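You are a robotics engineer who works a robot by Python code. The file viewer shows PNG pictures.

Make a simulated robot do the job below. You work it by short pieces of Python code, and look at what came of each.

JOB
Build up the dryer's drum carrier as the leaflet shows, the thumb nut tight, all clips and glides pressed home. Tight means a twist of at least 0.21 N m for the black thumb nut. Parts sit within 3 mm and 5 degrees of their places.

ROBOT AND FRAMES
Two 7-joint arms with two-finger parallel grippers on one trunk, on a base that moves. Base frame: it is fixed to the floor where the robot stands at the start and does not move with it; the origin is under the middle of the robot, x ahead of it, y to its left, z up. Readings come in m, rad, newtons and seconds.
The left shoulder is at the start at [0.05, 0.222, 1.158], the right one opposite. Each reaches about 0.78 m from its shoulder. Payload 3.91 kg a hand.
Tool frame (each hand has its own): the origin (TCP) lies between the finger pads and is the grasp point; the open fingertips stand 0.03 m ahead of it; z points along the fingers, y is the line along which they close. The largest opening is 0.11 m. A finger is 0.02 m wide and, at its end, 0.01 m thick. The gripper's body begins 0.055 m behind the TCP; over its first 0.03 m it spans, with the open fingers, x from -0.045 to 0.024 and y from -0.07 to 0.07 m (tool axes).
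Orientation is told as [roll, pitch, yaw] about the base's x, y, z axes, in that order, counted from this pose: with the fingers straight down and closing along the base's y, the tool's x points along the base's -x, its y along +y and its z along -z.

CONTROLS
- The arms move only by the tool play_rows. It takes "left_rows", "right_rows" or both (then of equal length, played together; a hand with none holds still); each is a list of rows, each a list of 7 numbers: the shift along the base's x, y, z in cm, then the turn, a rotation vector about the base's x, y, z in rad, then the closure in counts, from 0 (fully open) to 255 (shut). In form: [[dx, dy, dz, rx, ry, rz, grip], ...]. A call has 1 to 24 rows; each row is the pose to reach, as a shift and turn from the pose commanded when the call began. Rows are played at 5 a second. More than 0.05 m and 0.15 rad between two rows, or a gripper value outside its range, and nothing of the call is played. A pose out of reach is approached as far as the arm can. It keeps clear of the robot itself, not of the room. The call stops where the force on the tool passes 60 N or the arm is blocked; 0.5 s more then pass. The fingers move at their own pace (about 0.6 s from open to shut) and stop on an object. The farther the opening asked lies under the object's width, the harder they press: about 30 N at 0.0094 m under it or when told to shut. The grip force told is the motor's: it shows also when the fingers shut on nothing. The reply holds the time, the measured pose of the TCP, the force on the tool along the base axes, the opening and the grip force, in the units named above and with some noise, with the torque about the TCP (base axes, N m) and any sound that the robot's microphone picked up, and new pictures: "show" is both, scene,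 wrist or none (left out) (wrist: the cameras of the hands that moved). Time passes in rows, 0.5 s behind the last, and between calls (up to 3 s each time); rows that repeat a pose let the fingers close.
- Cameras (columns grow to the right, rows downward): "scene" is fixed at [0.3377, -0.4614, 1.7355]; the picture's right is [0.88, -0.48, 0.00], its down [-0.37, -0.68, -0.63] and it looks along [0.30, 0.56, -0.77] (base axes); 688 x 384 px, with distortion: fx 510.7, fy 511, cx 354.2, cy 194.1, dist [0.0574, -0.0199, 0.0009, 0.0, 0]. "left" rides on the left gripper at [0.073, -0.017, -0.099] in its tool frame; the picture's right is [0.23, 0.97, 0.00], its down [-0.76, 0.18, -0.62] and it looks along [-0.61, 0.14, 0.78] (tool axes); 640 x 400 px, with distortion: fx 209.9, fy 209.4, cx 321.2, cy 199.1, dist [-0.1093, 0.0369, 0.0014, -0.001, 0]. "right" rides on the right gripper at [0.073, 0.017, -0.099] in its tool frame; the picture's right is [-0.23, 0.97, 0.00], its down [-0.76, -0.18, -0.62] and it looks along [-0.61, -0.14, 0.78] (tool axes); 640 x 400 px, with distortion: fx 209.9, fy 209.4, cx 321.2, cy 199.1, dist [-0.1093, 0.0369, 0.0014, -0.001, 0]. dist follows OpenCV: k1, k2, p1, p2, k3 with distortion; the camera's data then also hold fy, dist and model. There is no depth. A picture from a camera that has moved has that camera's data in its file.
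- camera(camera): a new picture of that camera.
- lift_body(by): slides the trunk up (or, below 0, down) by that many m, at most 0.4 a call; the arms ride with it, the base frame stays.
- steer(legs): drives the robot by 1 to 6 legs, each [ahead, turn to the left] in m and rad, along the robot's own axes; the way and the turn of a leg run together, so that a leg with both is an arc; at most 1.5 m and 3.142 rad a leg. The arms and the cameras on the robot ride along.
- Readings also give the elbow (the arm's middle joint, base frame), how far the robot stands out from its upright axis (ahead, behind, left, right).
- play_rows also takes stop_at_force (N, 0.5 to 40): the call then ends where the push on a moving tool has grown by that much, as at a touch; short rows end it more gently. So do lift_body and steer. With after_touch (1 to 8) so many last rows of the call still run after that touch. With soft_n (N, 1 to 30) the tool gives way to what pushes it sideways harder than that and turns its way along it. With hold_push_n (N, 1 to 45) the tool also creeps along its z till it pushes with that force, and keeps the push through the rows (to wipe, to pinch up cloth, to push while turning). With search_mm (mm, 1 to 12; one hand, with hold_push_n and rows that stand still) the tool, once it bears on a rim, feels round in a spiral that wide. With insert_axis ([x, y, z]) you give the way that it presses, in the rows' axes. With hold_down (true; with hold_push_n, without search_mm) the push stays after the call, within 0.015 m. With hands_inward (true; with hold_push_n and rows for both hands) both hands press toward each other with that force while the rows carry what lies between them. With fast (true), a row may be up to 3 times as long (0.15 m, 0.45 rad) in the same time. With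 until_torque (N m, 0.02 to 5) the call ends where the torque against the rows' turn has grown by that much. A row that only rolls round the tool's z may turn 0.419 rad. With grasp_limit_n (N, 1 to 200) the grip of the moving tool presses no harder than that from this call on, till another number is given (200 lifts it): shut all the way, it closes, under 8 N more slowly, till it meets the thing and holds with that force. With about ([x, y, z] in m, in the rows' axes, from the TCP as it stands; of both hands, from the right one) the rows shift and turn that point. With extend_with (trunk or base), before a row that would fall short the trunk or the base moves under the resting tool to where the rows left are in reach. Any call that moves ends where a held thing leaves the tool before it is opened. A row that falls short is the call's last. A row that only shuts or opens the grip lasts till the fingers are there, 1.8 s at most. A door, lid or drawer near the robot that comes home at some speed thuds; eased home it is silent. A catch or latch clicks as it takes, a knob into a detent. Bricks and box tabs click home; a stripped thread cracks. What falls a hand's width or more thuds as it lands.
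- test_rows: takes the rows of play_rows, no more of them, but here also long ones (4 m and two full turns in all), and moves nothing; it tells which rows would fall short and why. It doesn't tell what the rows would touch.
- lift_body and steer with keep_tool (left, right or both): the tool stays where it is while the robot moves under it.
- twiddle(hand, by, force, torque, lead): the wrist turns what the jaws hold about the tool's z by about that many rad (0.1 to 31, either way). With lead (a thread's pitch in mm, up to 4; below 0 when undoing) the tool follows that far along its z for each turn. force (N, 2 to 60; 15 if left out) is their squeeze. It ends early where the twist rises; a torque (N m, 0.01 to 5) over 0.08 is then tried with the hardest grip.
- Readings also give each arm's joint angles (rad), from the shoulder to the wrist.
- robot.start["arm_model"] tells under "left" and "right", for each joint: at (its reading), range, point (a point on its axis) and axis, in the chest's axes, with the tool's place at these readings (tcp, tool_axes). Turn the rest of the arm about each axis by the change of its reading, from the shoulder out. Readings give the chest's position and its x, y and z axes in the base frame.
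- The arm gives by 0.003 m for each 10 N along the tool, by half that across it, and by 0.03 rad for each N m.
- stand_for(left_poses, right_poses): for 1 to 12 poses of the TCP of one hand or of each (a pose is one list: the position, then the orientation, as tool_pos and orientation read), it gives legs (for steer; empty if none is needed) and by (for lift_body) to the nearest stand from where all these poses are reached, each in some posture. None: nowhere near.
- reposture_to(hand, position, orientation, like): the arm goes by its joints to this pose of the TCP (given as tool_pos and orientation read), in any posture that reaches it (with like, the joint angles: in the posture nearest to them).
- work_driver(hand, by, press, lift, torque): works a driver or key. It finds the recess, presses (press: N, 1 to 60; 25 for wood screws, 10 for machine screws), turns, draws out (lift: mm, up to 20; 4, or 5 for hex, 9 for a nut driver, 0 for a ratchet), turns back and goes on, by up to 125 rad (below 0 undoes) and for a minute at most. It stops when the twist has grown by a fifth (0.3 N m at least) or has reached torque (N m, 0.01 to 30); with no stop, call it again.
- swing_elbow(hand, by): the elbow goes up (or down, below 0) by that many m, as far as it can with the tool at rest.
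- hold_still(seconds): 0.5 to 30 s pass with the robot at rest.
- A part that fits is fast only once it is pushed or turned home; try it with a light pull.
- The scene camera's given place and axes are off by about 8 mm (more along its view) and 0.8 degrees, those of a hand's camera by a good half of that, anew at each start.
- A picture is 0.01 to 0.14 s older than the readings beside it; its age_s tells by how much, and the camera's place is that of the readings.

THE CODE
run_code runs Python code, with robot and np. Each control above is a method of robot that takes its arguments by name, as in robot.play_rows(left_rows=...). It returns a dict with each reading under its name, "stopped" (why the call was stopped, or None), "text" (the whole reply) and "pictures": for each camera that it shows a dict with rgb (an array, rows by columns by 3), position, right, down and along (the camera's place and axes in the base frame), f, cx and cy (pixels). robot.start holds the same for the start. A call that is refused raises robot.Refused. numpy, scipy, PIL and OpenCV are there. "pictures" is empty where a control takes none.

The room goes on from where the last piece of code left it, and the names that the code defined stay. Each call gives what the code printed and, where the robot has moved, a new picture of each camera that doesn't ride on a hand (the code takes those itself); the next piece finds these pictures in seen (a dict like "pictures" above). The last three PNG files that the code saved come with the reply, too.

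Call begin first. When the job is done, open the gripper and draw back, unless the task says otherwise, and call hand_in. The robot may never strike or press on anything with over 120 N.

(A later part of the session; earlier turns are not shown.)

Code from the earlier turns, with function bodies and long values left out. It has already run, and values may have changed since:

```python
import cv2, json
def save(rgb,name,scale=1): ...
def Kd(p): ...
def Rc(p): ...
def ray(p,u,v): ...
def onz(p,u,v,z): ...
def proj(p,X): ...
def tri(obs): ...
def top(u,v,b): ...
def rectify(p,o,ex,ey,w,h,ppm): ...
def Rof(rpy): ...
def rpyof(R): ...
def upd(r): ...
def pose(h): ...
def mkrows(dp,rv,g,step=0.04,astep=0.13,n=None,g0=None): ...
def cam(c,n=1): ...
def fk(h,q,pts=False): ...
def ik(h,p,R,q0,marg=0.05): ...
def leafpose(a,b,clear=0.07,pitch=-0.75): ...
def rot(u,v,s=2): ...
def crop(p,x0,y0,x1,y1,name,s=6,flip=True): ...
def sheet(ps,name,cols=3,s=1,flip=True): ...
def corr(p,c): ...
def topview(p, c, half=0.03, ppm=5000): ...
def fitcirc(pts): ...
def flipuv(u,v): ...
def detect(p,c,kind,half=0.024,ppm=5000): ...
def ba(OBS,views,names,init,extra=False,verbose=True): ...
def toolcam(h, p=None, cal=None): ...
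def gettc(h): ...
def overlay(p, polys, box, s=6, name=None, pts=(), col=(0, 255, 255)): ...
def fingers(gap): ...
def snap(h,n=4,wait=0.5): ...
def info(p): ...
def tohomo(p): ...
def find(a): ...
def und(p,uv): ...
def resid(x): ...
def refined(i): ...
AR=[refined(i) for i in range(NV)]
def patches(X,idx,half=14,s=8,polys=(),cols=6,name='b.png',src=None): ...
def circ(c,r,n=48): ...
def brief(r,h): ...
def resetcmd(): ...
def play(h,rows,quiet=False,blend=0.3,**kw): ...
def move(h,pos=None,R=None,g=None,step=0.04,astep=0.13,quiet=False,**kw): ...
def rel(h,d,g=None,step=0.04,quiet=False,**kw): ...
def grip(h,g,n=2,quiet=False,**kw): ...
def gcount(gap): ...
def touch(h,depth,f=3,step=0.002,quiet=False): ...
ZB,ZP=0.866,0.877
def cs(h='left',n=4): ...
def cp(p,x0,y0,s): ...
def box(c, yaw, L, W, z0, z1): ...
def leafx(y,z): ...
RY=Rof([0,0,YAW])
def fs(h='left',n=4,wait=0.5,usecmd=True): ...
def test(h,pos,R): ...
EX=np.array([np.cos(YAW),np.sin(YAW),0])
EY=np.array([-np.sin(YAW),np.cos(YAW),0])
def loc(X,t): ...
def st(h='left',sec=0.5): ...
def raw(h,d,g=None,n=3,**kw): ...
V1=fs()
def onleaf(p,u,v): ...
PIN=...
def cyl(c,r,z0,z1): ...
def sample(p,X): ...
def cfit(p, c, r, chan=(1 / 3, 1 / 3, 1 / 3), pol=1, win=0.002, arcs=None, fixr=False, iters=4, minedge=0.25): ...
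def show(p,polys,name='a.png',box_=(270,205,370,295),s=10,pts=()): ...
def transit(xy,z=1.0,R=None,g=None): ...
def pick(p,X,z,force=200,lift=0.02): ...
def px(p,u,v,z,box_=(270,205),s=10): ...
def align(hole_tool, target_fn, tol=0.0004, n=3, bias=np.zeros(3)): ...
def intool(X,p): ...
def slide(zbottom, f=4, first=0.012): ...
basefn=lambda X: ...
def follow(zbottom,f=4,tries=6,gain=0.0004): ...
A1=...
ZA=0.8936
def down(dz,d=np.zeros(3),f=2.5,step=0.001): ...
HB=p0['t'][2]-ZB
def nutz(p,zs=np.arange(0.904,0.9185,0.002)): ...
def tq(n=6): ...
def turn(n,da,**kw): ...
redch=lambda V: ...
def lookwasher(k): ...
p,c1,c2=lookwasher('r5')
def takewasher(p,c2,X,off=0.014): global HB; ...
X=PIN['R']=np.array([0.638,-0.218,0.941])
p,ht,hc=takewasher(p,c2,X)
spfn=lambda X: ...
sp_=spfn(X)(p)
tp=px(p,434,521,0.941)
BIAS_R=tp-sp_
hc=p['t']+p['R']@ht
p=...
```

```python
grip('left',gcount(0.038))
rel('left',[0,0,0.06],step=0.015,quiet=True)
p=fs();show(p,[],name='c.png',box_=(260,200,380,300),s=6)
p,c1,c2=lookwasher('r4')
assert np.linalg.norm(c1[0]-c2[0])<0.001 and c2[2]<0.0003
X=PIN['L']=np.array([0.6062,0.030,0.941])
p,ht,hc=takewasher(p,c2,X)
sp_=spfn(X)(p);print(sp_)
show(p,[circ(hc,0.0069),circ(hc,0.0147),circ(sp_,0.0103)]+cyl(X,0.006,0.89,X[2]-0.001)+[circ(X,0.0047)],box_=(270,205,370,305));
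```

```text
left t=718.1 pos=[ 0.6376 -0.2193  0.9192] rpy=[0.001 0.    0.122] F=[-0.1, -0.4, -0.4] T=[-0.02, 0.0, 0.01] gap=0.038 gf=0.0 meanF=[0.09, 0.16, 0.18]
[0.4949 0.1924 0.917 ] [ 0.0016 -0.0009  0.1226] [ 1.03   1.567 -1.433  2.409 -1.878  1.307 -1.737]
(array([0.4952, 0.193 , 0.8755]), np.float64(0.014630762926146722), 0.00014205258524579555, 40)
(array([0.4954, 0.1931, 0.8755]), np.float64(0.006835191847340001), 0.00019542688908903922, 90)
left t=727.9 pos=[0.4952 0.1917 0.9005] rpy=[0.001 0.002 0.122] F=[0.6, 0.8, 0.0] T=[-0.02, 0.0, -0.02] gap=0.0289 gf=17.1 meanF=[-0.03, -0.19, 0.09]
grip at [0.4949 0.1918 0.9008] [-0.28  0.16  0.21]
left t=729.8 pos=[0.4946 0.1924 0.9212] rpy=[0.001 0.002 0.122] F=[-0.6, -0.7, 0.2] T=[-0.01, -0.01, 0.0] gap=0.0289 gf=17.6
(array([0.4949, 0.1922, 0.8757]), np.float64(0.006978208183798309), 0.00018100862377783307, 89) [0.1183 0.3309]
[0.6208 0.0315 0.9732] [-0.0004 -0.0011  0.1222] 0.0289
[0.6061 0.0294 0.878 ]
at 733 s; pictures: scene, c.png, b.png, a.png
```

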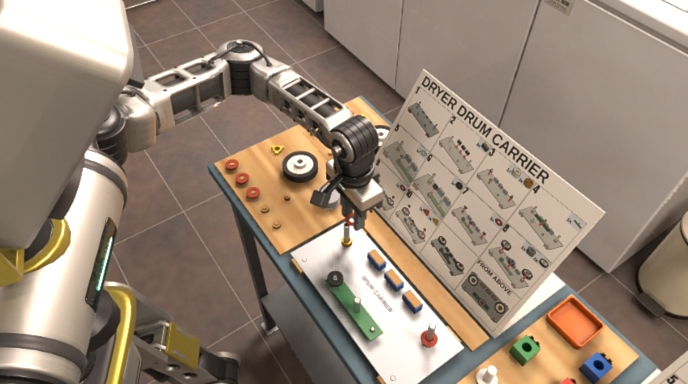

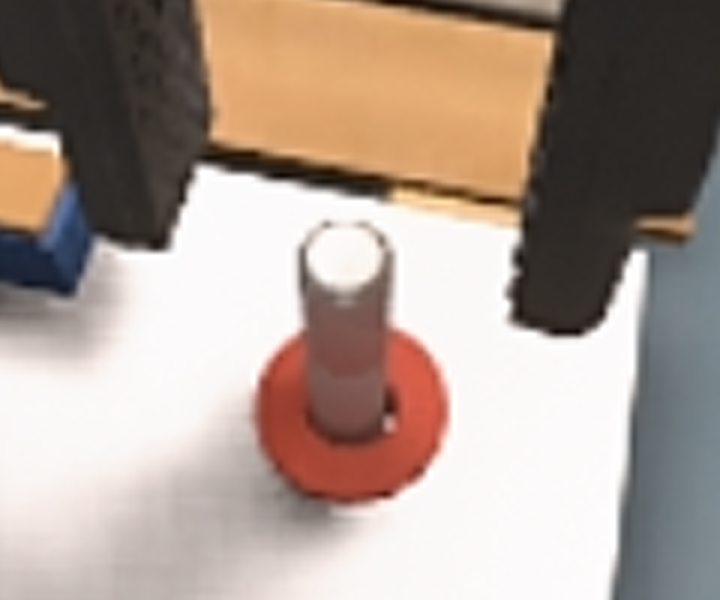

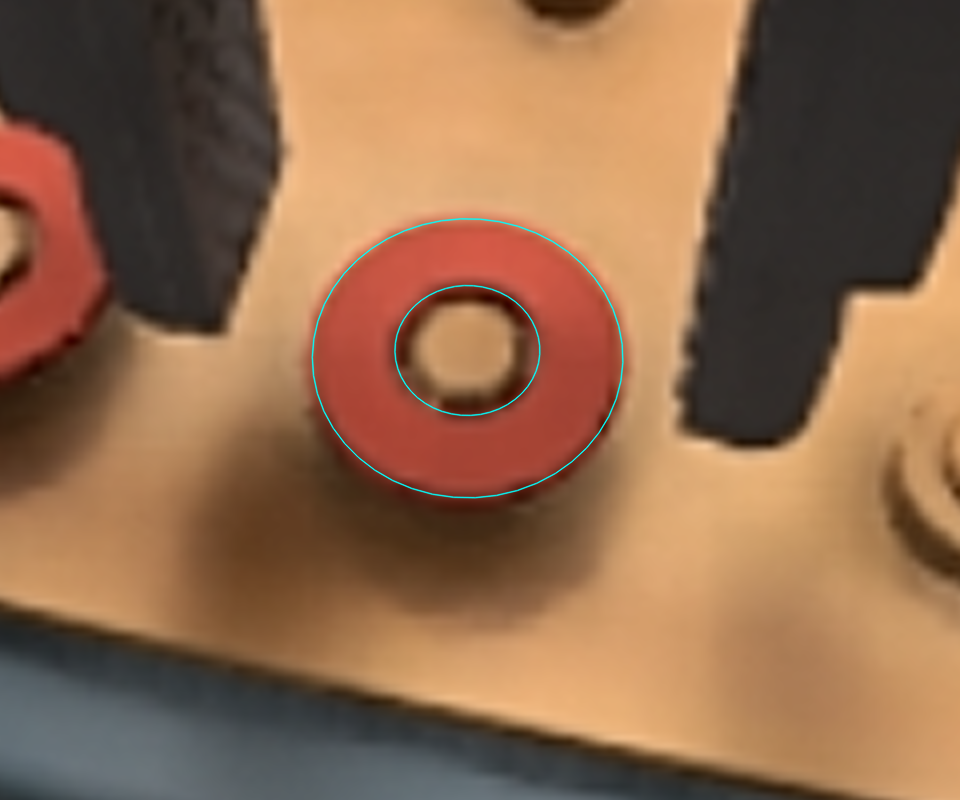

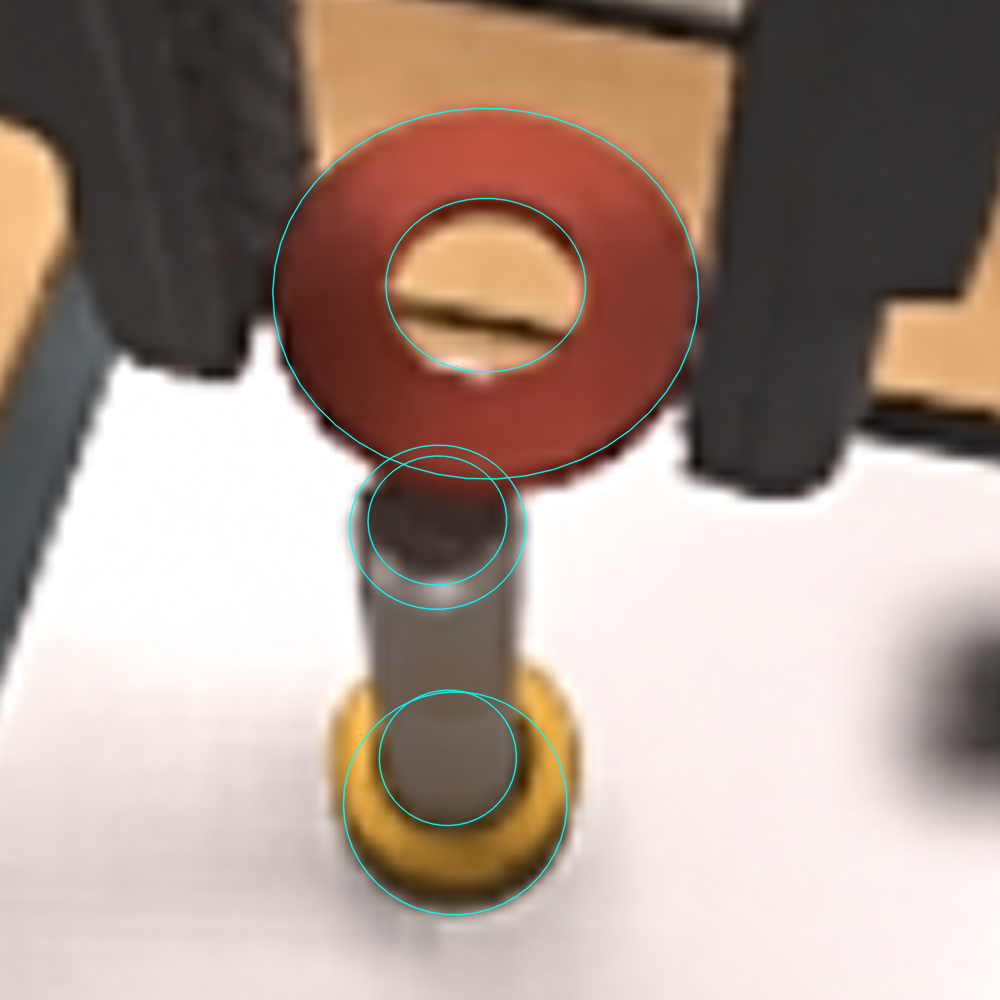

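```python
tp=px(p,438,514,0.941);BIAS_L=tp-sp_;BIAS_L[2]=0;print(tp,BIAS_L)
p=align(ht,spfn(X),bias=BIAS_L,tol=0.0005)
hc=p['t']+p['R']@ht;d=spfn(X)(p)+BIAS_L-hc;d[2]=0
p=down(p['t'][2]-HB-0.932,d*0.5,f=2.5)
show(p,[],name='a.png',box_=(260,190,380,290),s=7)
if p['t'][2]-HB<0.936:
    p=follow(0.8905,f=3,tries=4)
    show(p,[],name='b.png',box_=(250,150,390,290),s=6);
```

```text
[0.6066 0.0301 0.941 ] [0.0004 0.0006 0.    ]
  off [-14.42   0.07]
  off [0.79 0.36]
  off [0.66 0.06]
at [0.6057 0.0314 0.9599] F [-0.32  0.21  0.24] bottom 0.9326 gap 0.0289
   bottom 0.9323 F [-0.06 -0.18 -0.1 ]
   bottom 0.908 F [ 0.01 -0.09 -0.1 ]
left t=752.3 pos=[0.607  0.0312 0.9169] rpy=[0.    0.    0.123] F=[-0.4, -0.2, -0.2] T=[0.0, -0.03, -0.02] gap=0.0289 gf=17.5 STOPPED: stopped in row 23 (left hand): the force on the tool changed by as much as was asked; the commanded pose now lies on the row's line, as far along as the tool got
   bottom 0.8896 F [-0.21 -0.18  0.33]
at [0.6071 0.031  0.9169] F [-0.3   0.18  0.2 ] bottom 0.8896 want 0.8905
at 753 s; pictures: scene, a.png, b.png
```

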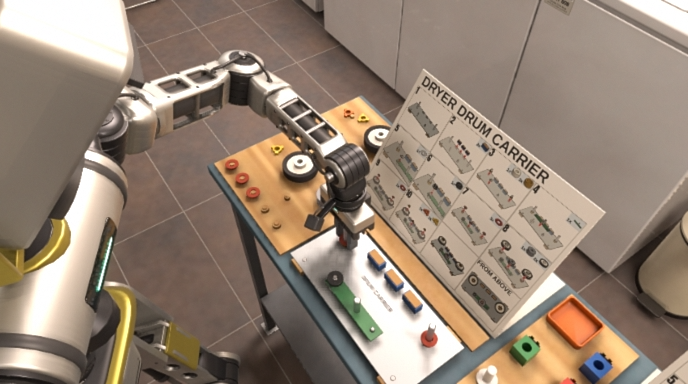

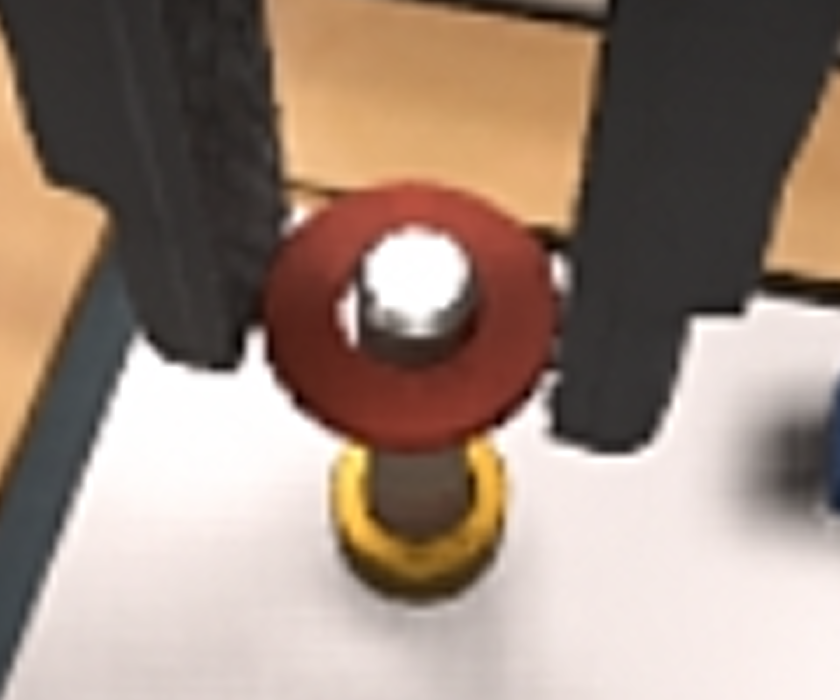

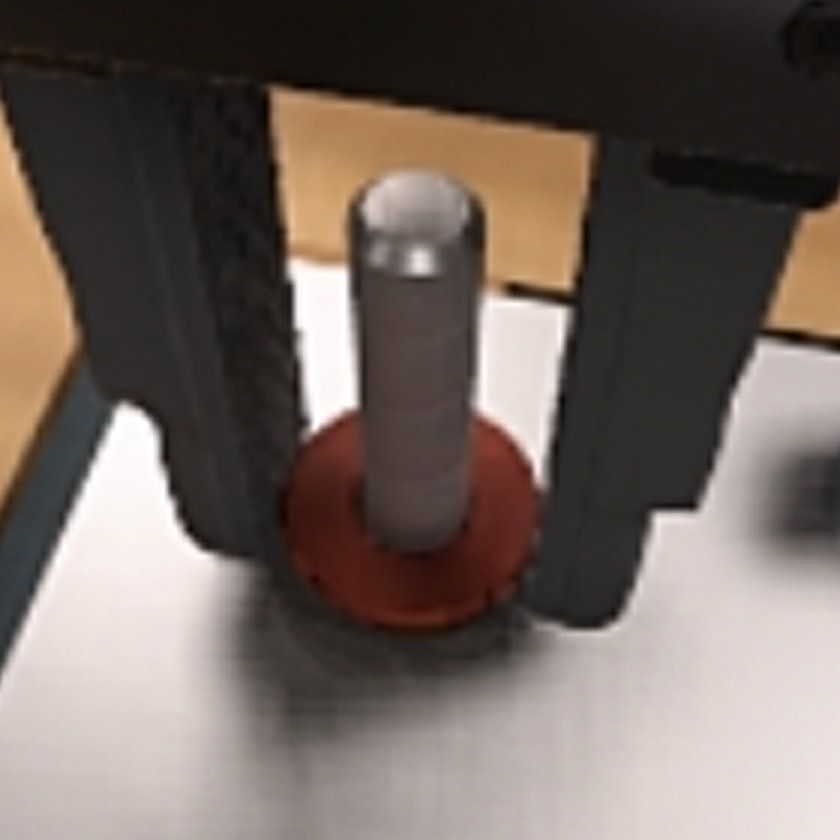

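```python
grip('left',gcount(0.038))
rel('left',[0,0,0.06],step=0.015,quiet=True)
X=PIN['A']
transit(X,g=255)
move('left',pos=[X[0],X[1],X[2]+0.039],R=RY,quiet=True)
r=rel('left',[0,0,-0.016],step=0.001,stop_at_force=2.5,quiet=True)
p=fs();PIN['A'][2]=p['t'][2]-0.03;print(PIN['A'])
rel('left',[0,0,0.01],step=0.005,quiet=True)
p,c1,c2=lookwasher('r3')
assert np.linalg.norm(c1[0]-c2[0])<0.001 and c2[2]<0.0003
p,ht,hc=takewasher(p,c2,X,off=0.016)
show(p,[circ(hc,0.0069),circ(hc,0.0147)]+cyl(X,0.006,ZA,X[2]-0.001)+[circ(X,0.0047)],box_=(270,205,370,305));
```

```text
left t=754.2 pos=[0.607  0.0312 0.9169] rpy=[0.    0.    0.123] F=[0.0, -0.4, 0.1] T=[0.01, 0.0, -0.03] gap=0.0381 gf=0.1 meanF=[0.04, 0.18, 0.42]
left t=760.5 pos=[ 0.5528 -0.1135  0.9634] rpy=[ 0.004 -0.003  0.129] F=[-1.0, 0.4, 0.3] T=[0.0, -0.02, 0.01] gap=0.0001 gf=0.1 STOPPED: stopped in row 11 (left hand): the force on the tool changed by as much as was asked; the commanded pose now lies on the row's line, as far along as the tool got
[ 0.5525 -0.1145  0.9333]
[0.4871 0.2397 0.9184] [ 0.0004 -0.0026  0.1223] [ 0.983  1.768 -1.445  2.419 -1.848  1.19  -1.908]
(array([0.4898, 0.242 , 0.8755]), np.float64(0.014671613332498378), 0.00010745515391639288, 40)
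(array([0.4899, 0.2421, 0.8755]), np.float64(0.0071116101091519765), 0.00022995558419700024, 87)
left t=770.2 pos=[0.489  0.243  0.9005] rpy=[0.    0.    0.124] F=[0.0, -0.5, -1.2] T=[0.0, -0.02, 0.01] gap=0.0295 gf=16.8 meanF=[-0.14, 0.02, 0.01]
grip at [0.4896 0.243  0.9009] [0.2  0.17 0.16]
left t=772.1 pos=[0.49   0.2445 0.9221] rpy=[0.    0.    0.124] F=[-0.3, 0.6, -0.4] T=[0.01, 0.02, -0.01] gap=0.0295 gf=16.8
(array([0.4888, 0.2432, 0.8757]), np.float64(0.006867640859221187), 0.00017764277581703083, 83) [-0.7279  0.3132]
[ 0.5681 -0.1131  0.965 ] [ 0.0008 -0.0007  0.1222] 0.0295
at 777 s; pictures: scene, b.png, a.png
```

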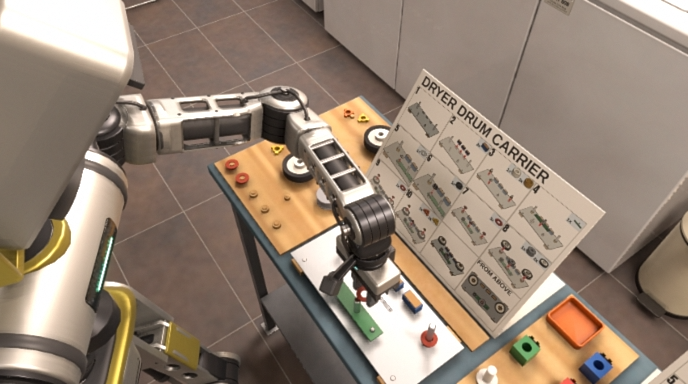

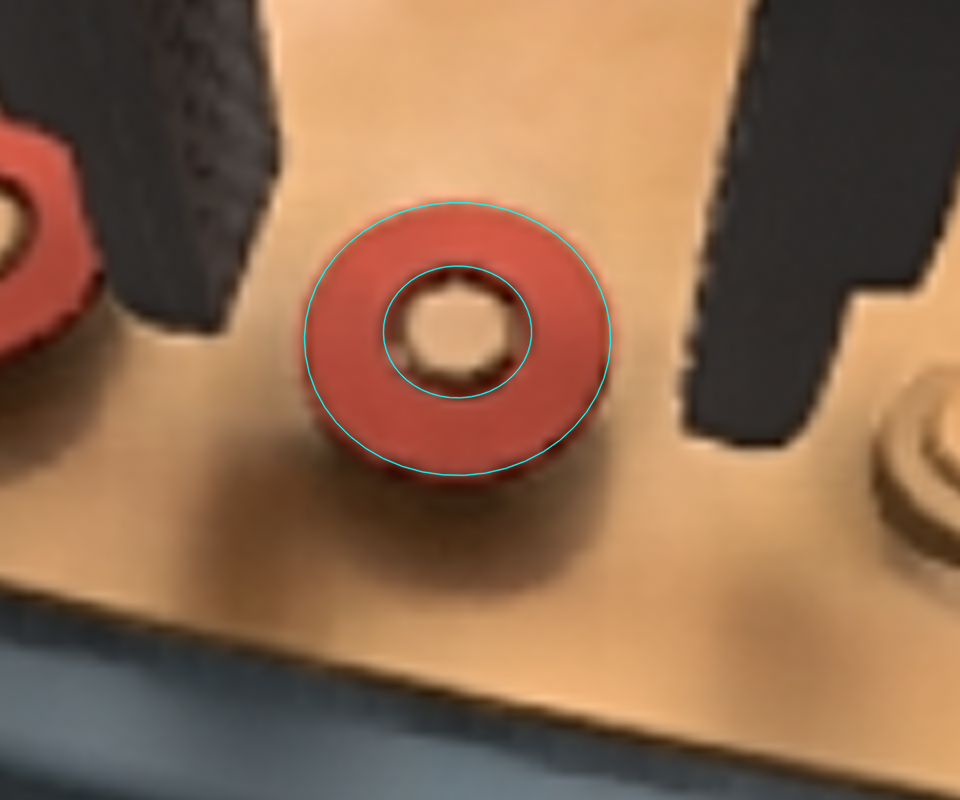

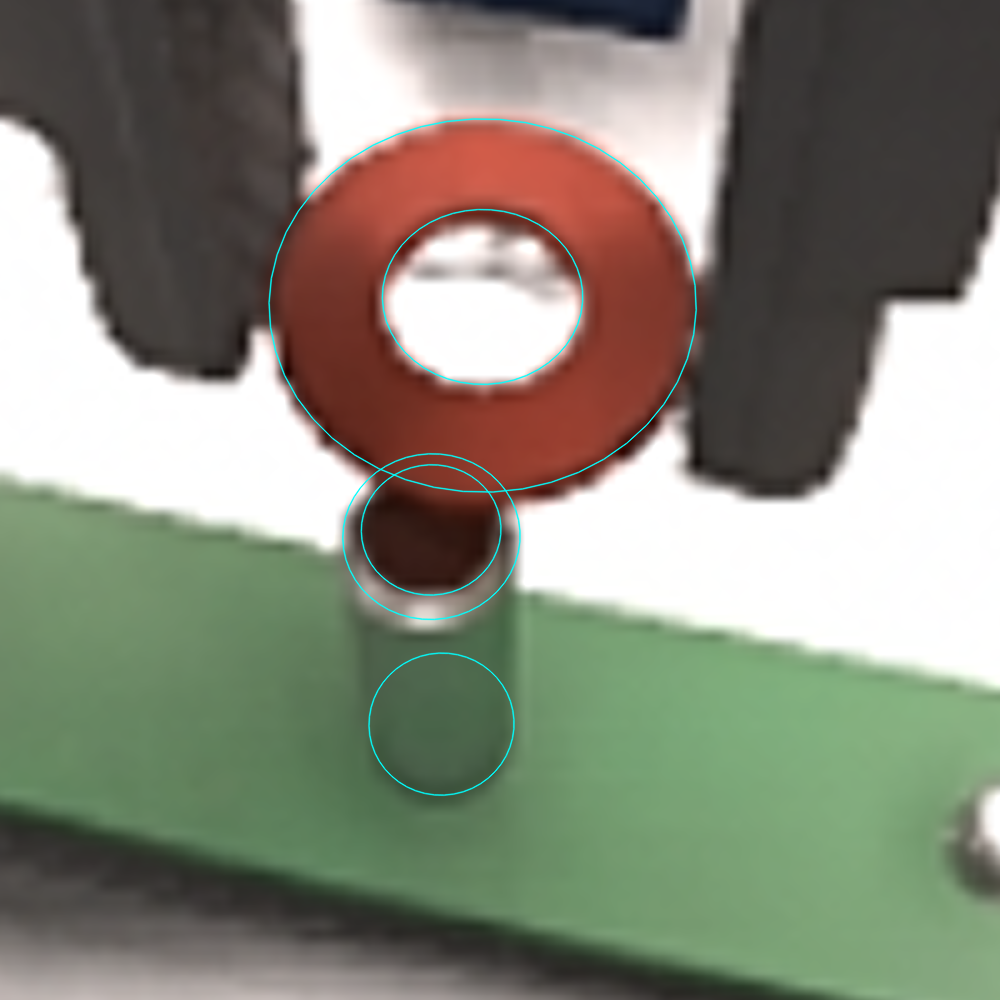

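```python
tp=px(p,429,531,X[2]);print(tp)
d=tp-hc;d[2]=-(p['t'][2]-HB-X[2]-0.002)
rel('left',d,step=0.004,quiet=True,stop_at_force=3)
p=fs();hc=p['t']+p['R']@ht;print(p['t'][2]-HB)
show(p,[circ(hc,0.0069)]+cyl(hc,0.006,ZA,X[2]-0.001)+[circ(np.r_[hc[:2],X[2]],0.0047)]);
```

```text
[ 0.5523 -0.1145  0.9333]
0.9358364415295832
at 778 s; pictures: scene, a.png
```

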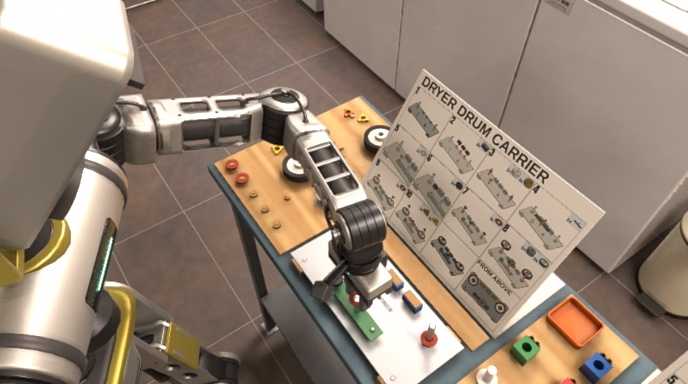

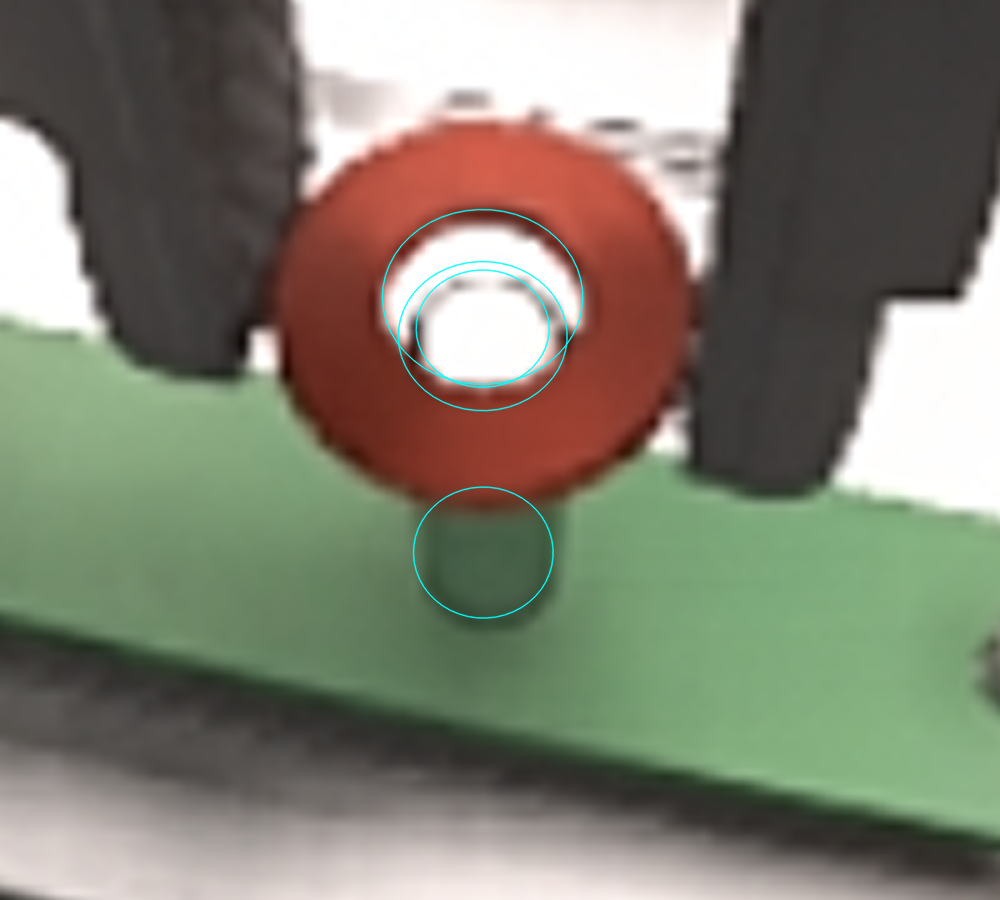

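```python
p=down(0.012,-0.0008*EX-0.0003*EY,f=2.5)
show(p,[],name='a.png',box_=(260,190,380,290),s=7)
if p['t'][2]-HB<0.928:
    p=follow(0.8962,f=3,tries=3)
    show(p,[],name='b.png',box_=(250,150,390,290),s=6);
```

```text
at [ 0.5527 -0.1146  0.9514] F [ 0.11  0.09 -0.2 ] bottom 0.9239 gap 0.0295
   bottom 0.9243 F [ 0.15 -0.46 -0.41]
   bottom 0.8998 F [0.   0.18 0.18]
left t=790.1 pos=[ 0.5525 -0.1145  0.924 ] rpy=[ 0.    -0.001  0.124] F=[0.0, 0.3, 0.2] T=[0.0, 0.01, -0.01] gap=0.0295 gf=16.8 STOPPED: stopped in row 8 (left hand): the force on the tool changed by as much as was asked; the commanded pose now lies on the row's line, as far along as the tool got
   bottom 0.8966 F [0.13 0.1  0.63]
at [ 0.5527 -0.1149  0.9236] F [0.16 0.5  0.13] bottom 0.8962 want 0.8962
at 791 s; pictures: scene, a.png, b.png
```

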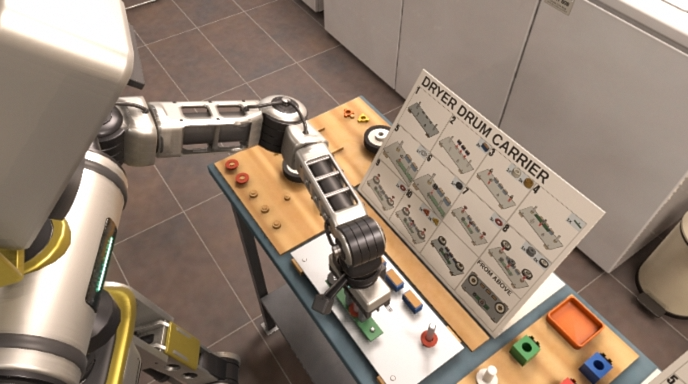

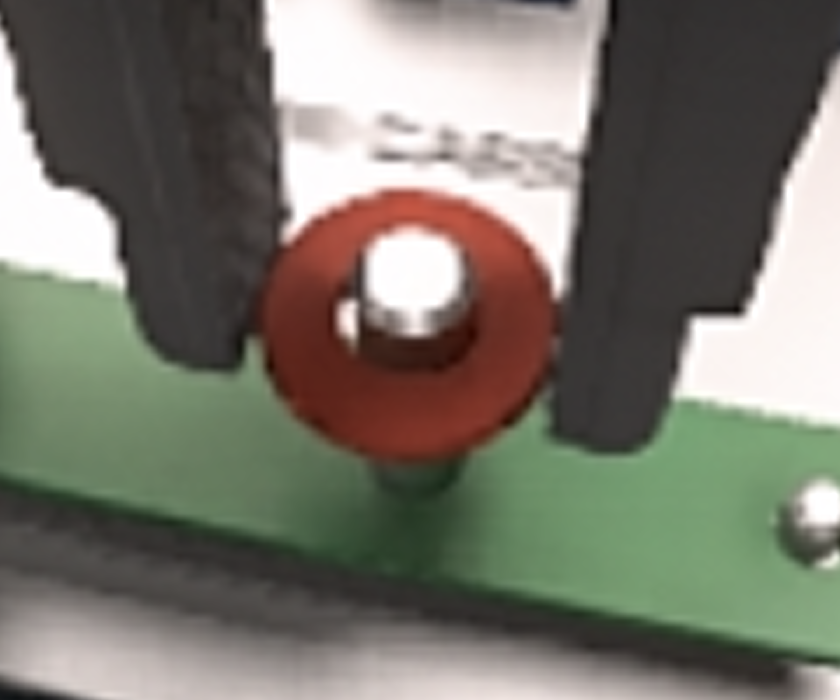

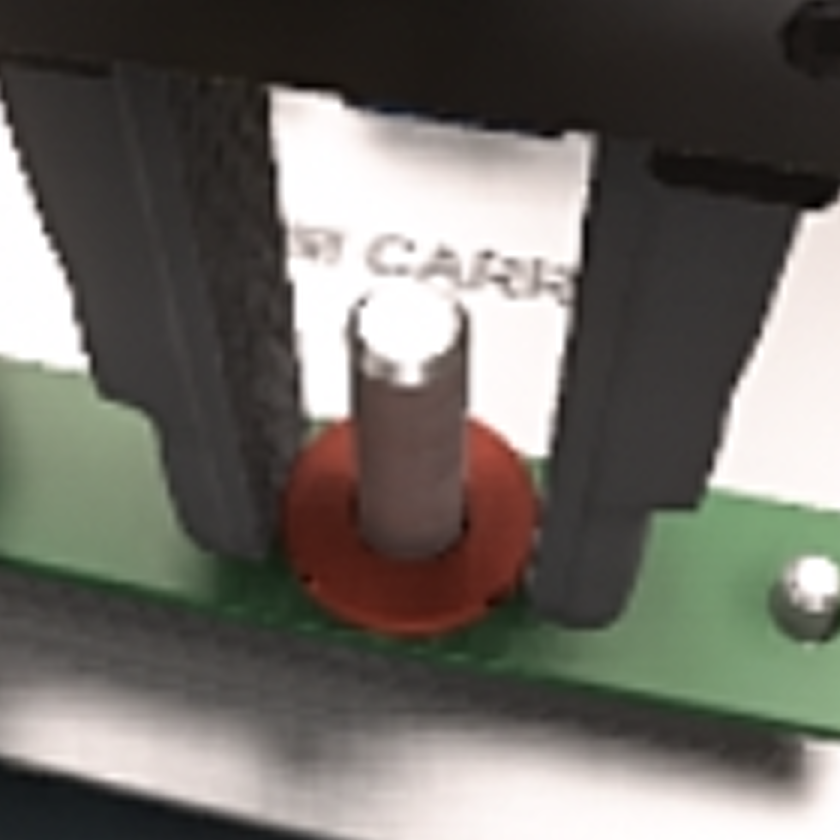

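```python
rel('left',[0,0,0.001],quiet=True)
grip('left',gcount(0.038))
rel('left',[0,0,0.05],step=0.015,quiet=True)
p=fs();show(p,[circ(np.r_[X[:2],ZA+0.002],0.0147)],name='c.png',box_=(260,200,380,300),s=6)
PU,err=tri([(AR[2],*flipuv(426,291)),(AR[7],*flipuv(438,312)),(AR[9],*flipuv(227,232)),(AR[16],*flipuv(114,310)),(AR[15],*flipuv(386,230)),(AR[22],*flipuv(163,242))]);print(PU,err)
W1,err=tri([(AR[0],*flipuv(317,225)),(AR[1],*flipuv(289,188)),(AR[2],*flipuv(357,217)),(AR[3],*flipuv(411,278)),(AR[4],*flipuv(366,363)),(AR[7],*flipuv(342,262)),(AR[21],*flipuv(181,319)),(AR[23],*flipuv(281,250))]);print(W1,err)
W2,err=tri([(AR[18],*flipuv(383,193)),(AR[19],*flipuv(388,295)),(AR[20],*flipuv(466,394)),cp(V1,0,0,2)(706,407),cp(A1,0,0,2)(807,401)]);print(W2,err)
ims=patches(PU,[2,7,9,10,16,22],half=45,s=3,polys=cyl(PU,0.025,ZB,PU[2])+[circ(PU,0.0065)],name=None)
ims+=patches(W1,[0,3,7,9,10,21],half=67,s=2,polys=cyl(W1,0.04,ZB+0.008,W1[2]-0.008)+[circ(W1,0.0065),circ(W1,0.012)],name=None)
ims=[cv2.resize(i,(270,270)) for i in ims]
sheet(ims,'a.png',cols=6)
```

```text
left t=792.5 pos=[ 0.5529 -0.1149  0.9241] rpy=[0.    0.    0.124] F=[-1.1, -0.2, -0.5] T=[0.0, -0.01, -0.01] gap=0.038 gf=0.1 meanF=[0.13, -0.32, 0.04]
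[0.6281 0.1568 0.8896] [0.0006, 0.0012, 0.0005, 0.0009, 0.0021, 0.0016]
[0.6066 0.2555 0.9021] [0.0002, 0.0009, 0.0014, 0.0003, 0.0011, 0.0007, 0.0006, 0.0005]
[0.8117 0.247  0.8992] [0.0014, 0.0017, 0.0024, 0.0003, 0.0012]
at 794 s; pictures: scene, c.png, a.png
```

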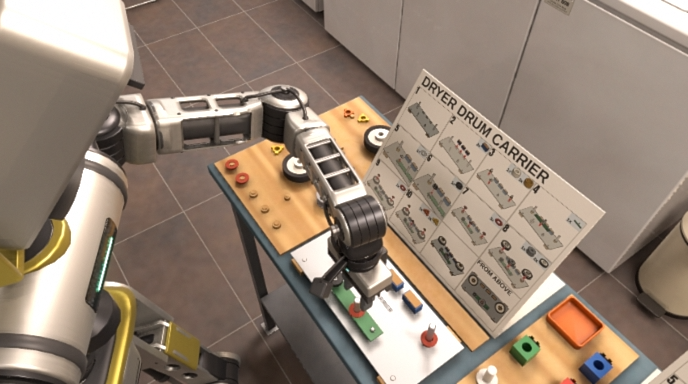

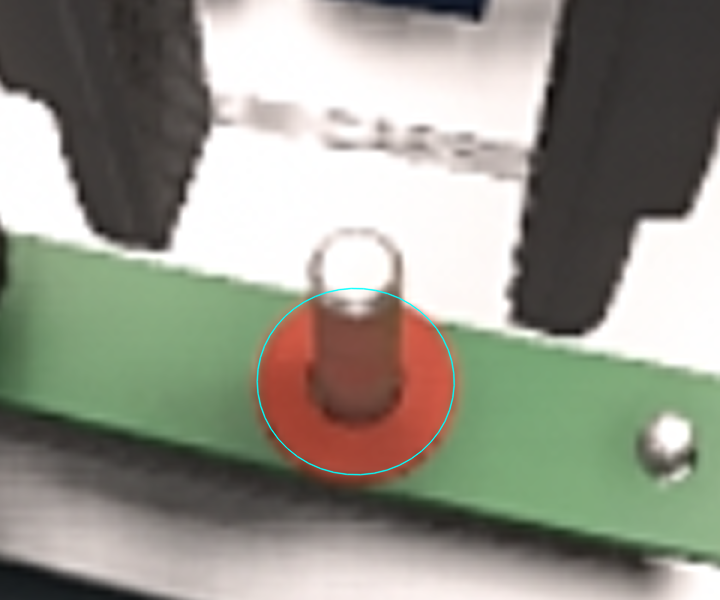

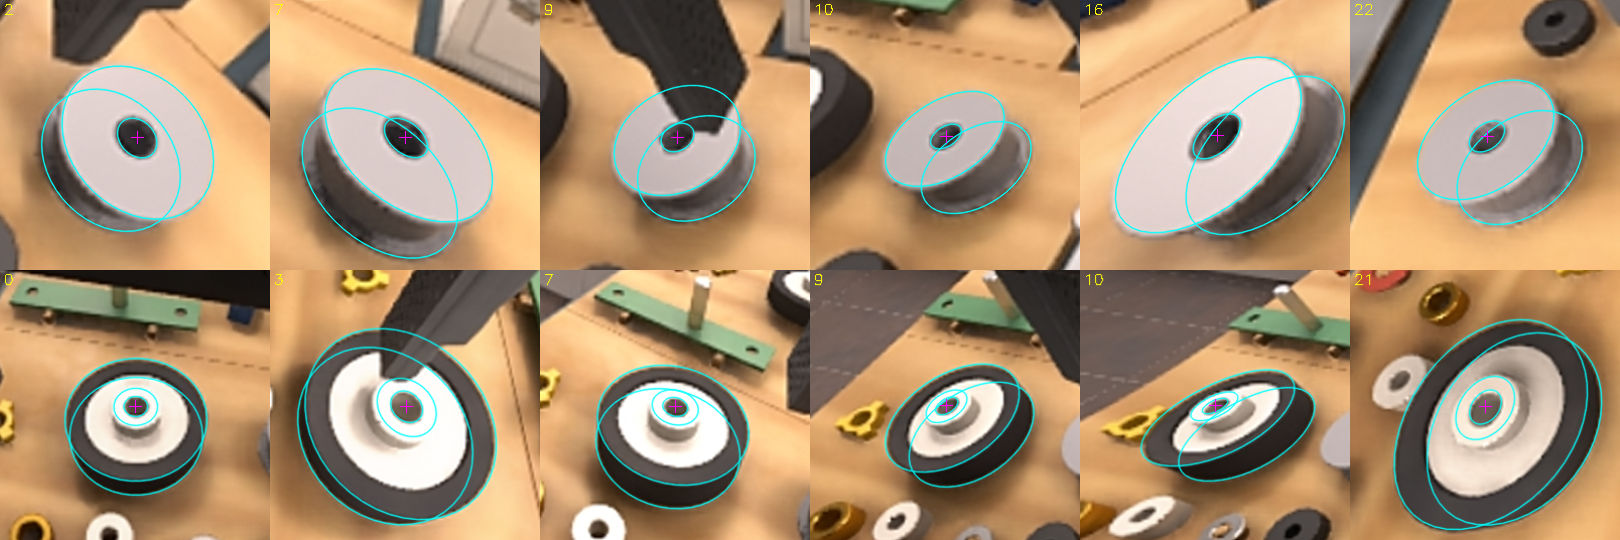

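```python
PU=np.array([0.6281,0.1568,0.890])
transit(PU,g=gcount(0.060))
move('left',pos=[PU[0],PU[1],0.928],R=RY,step=0.025,quiet=True)
p=fs();print(p['t'],rpyof(p['R']))
c2=cfit(p,PU,0.0068,pol=1,win=0.002);print(c2)
c1=cfit(p,c2[0],0.025,chan=lambda V:V[...,2]/(V[...,0]+1)*200,pol=-1,arcs=[(120,240)]);print(c1)
show(p,[circ(c2[0],c2[1])]+cyl(c2[0],0.025,ZB,0.89),box_=(240,180,400,300),s=7);
```

```text
[0.6281 0.1561 0.9294] [ 0.0007 -0.0012  0.1222]
(array([0.6251, 0.1522, 0.89  ]), np.float64(0.0068060417359478795), 0.00017120386595893518, 90)
(array([0.6258, 0.1523, 0.89  ]), np.float64(0.024521679760610326), 0.00016367775997028038, 30)
at 798 s; pictures: scene, a.png
```

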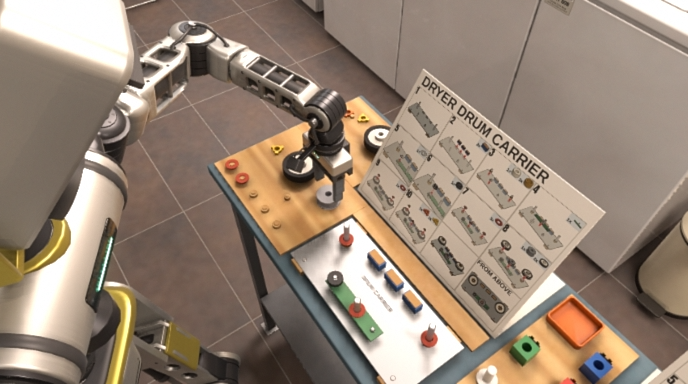

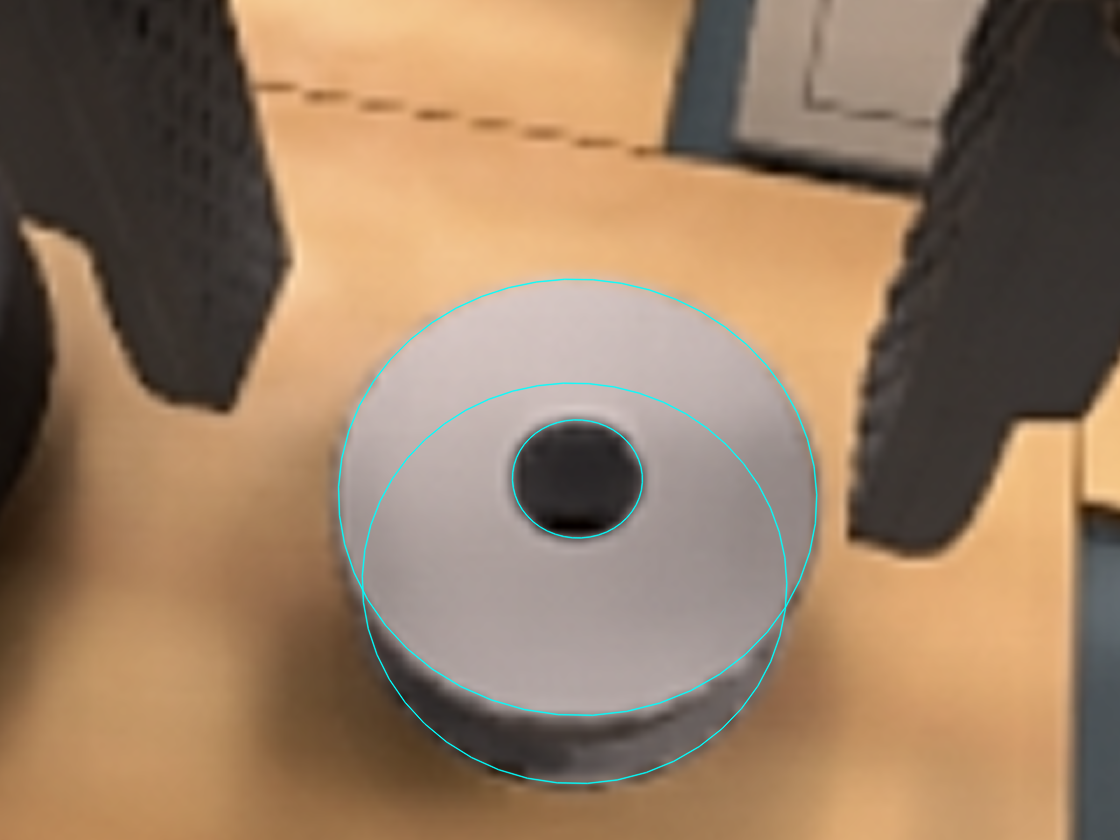

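```python
d=c2[0]-p['t'];d[2]=0
rel('left',d,step=0.003,quiet=True)
rel('left',[0,0,0.900-p['t'][2]],step=0.004,quiet=True,stop_at_force=3)
r=rel('left',[0,0,-0.008],step=0.0007,stop_at_force=2.5)
rel('left',[0,0,0.0008],quiet=True)
grip('left',255,n=3,grasp_limit_n=200)
p0=fs();print(p0['t'],p0['F'],rpyof(p0['R']))
HB=p0['t'][2]-ZB
c0=cfit(p0,np.r_[p0['t'][:2],0.890],0.0068,pol=1,win=0.002);print(c0,loc(c0[0],p0['t']))
ht=intool(c0[0],p0);hb=intool(c0[0]-[0,0,0.024],p0)
rel('left',[0,0,0.02],step=0.004,stop_at_force=6)
X=PIN['A']
transit(X+0.028*EX,z=1.005)
move('left',pos=np.r_[(X+0.028*EX)[:2],X[2]+HB+0.005],R=RY,step=0.02,quiet=True)
p=fs();print(p['t'],rpyof(p['R']),p['gap'])
hc=p['t']+p['R']@ht
show(p,[circ(hc,0.0068)]+cyl(hc,0.025,hc[2]-0.024,hc[2])+cyl(X,0.006,ZA+0.002,X[2]-0.001)+[circ(X,0.0047)],box_=(250,180,390,320),s=8);
```

```text
left t=803.2 pos=[0.6252 0.1514 0.8957] rpy=[ 0.002 -0.001  0.121] F=[-0.8, 1.0, 0.7] T=[0.03, 0.0, -0.02] gap=0.06 gf=0.1 STOPPED: stopped in row 9 (left hand): the force on the tool changed by as much as was asked; the commanded pose now lies on the row's line, as far along as the tool got
left t=804.6 pos=[0.625  0.1523 0.8979] rpy=[ 0.    -0.001  0.121] F=[0.5, 0.0, -0.2] T=[0.0, 0.02, 0.0] gap=0.051 gf=30.0 meanF=[0.12, -0.02, 0.19]
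[0.6253 0.1518 0.897 ] [-0.17  0.06  0.08] [-0.0004 -0.0013  0.1214]
(array([0.6264, 0.1523, 0.89  ]), np.float64(0.0069784861868111255), 0.00010206112310565466, 90) [1.1777 0.3669]
left t=806.5 pos=[0.6254 0.1527 0.9162] rpy=[ 0.002 -0.001  0.121] F=[-0.2, -0.6, -0.1] T=[-0.02, -0.03, 0.01] gap=0.051 gf=30.0
[ 0.5796 -0.111   0.9692] [-0.002   0.0027  0.1245] 0.051
at 811 s; pictures: scene, a.png
```

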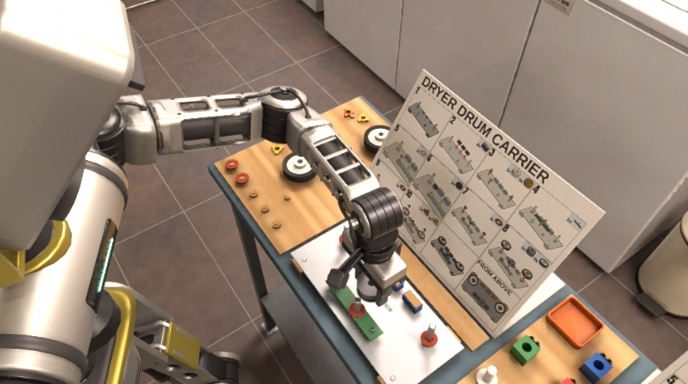

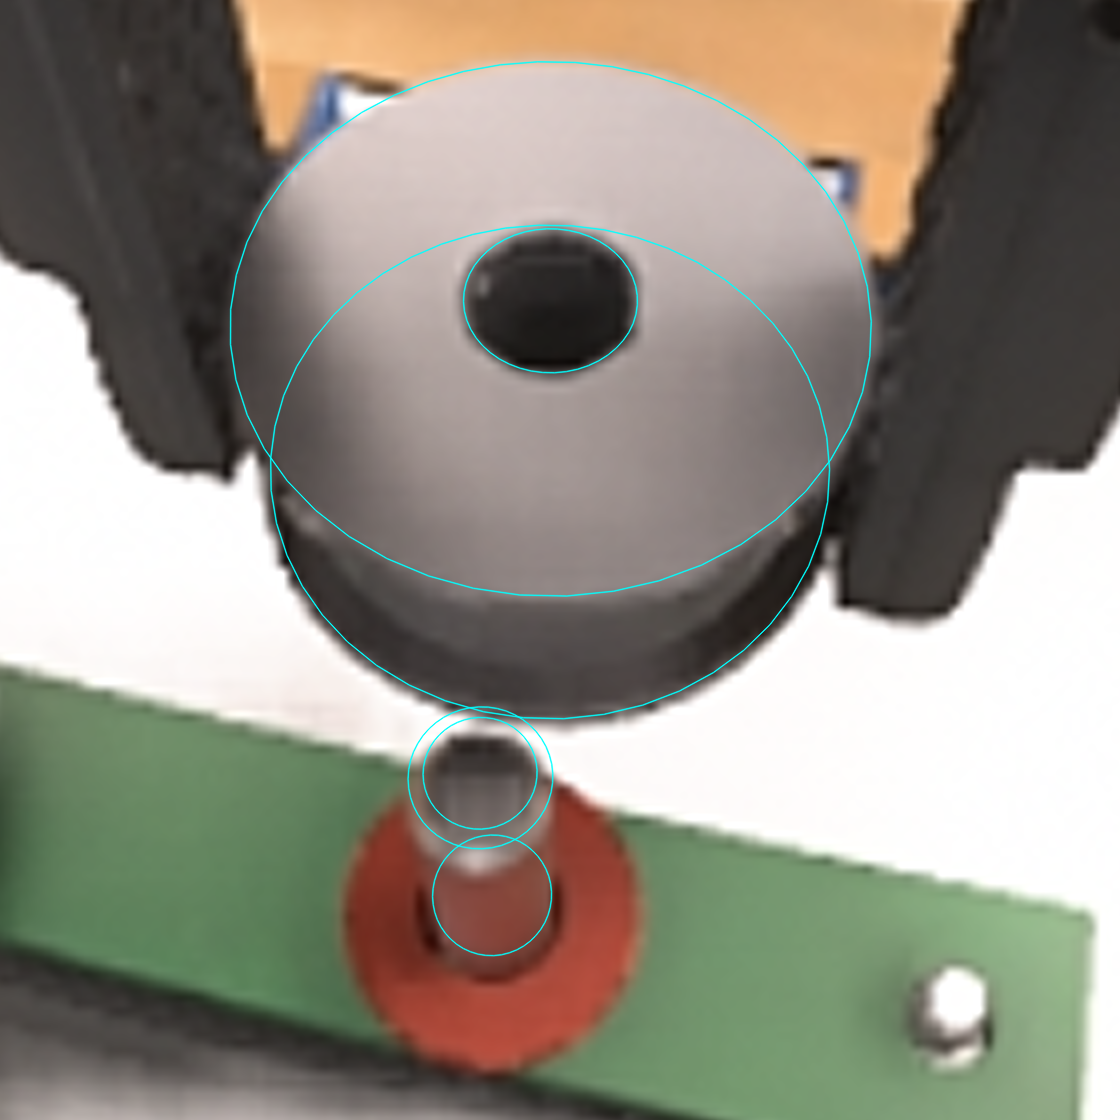

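```python
tp=px(p,479,790,X[2],(250,180),8);Pl=px(p,955,995,0.8995,(250,180),8);print(tp,Pl)
d=tp-(p['t']+p['R']@hb);d[2]=0
rel('left',d,step=0.005,quiet=True)
p=fs();h=p['t']+p['R']@hb;print(h)
show(p,[circ(Pl+(h-tp)*[1,1,0],0.003)]+cyl(h,0.0147,ZA,ZA+0.002),box_=(250,180,410,300),s=8,name='a.png')
p=follow(0.8958,f=4,tries=2)
show(p,[],box_=(250,170,410,300),s=6,name='b.png');
```

```text
[ 0.5511 -0.1151  0.9333] [ 0.5575 -0.1603  0.8995]
[ 0.5529 -0.115   0.9379]
   bottom 0.9384 F [ 0.09  0.03 -0.48]
   bottom 0.9137 F [-0.56 -0.3  -0.38]
left t=823.8 pos=[ 0.5508 -0.1148  0.9278] rpy=[-0.005  0.002  0.126] F=[-0.1, 0.5, 0.3] T=[-0.03, -0.02, 0.03] gap=0.051 gf=29.6 STOPPED: stopped in row 22 (left hand): the force on the tool changed by as much as was asked; the commanded pose now lies on the row's line, as far along as the tool got
at [ 0.5511 -0.1152  0.9274] F [-1.09  0.72 -0.03] bottom 0.8964 want 0.8958
at 824 s; pictures: scene, a.png, b.png
```

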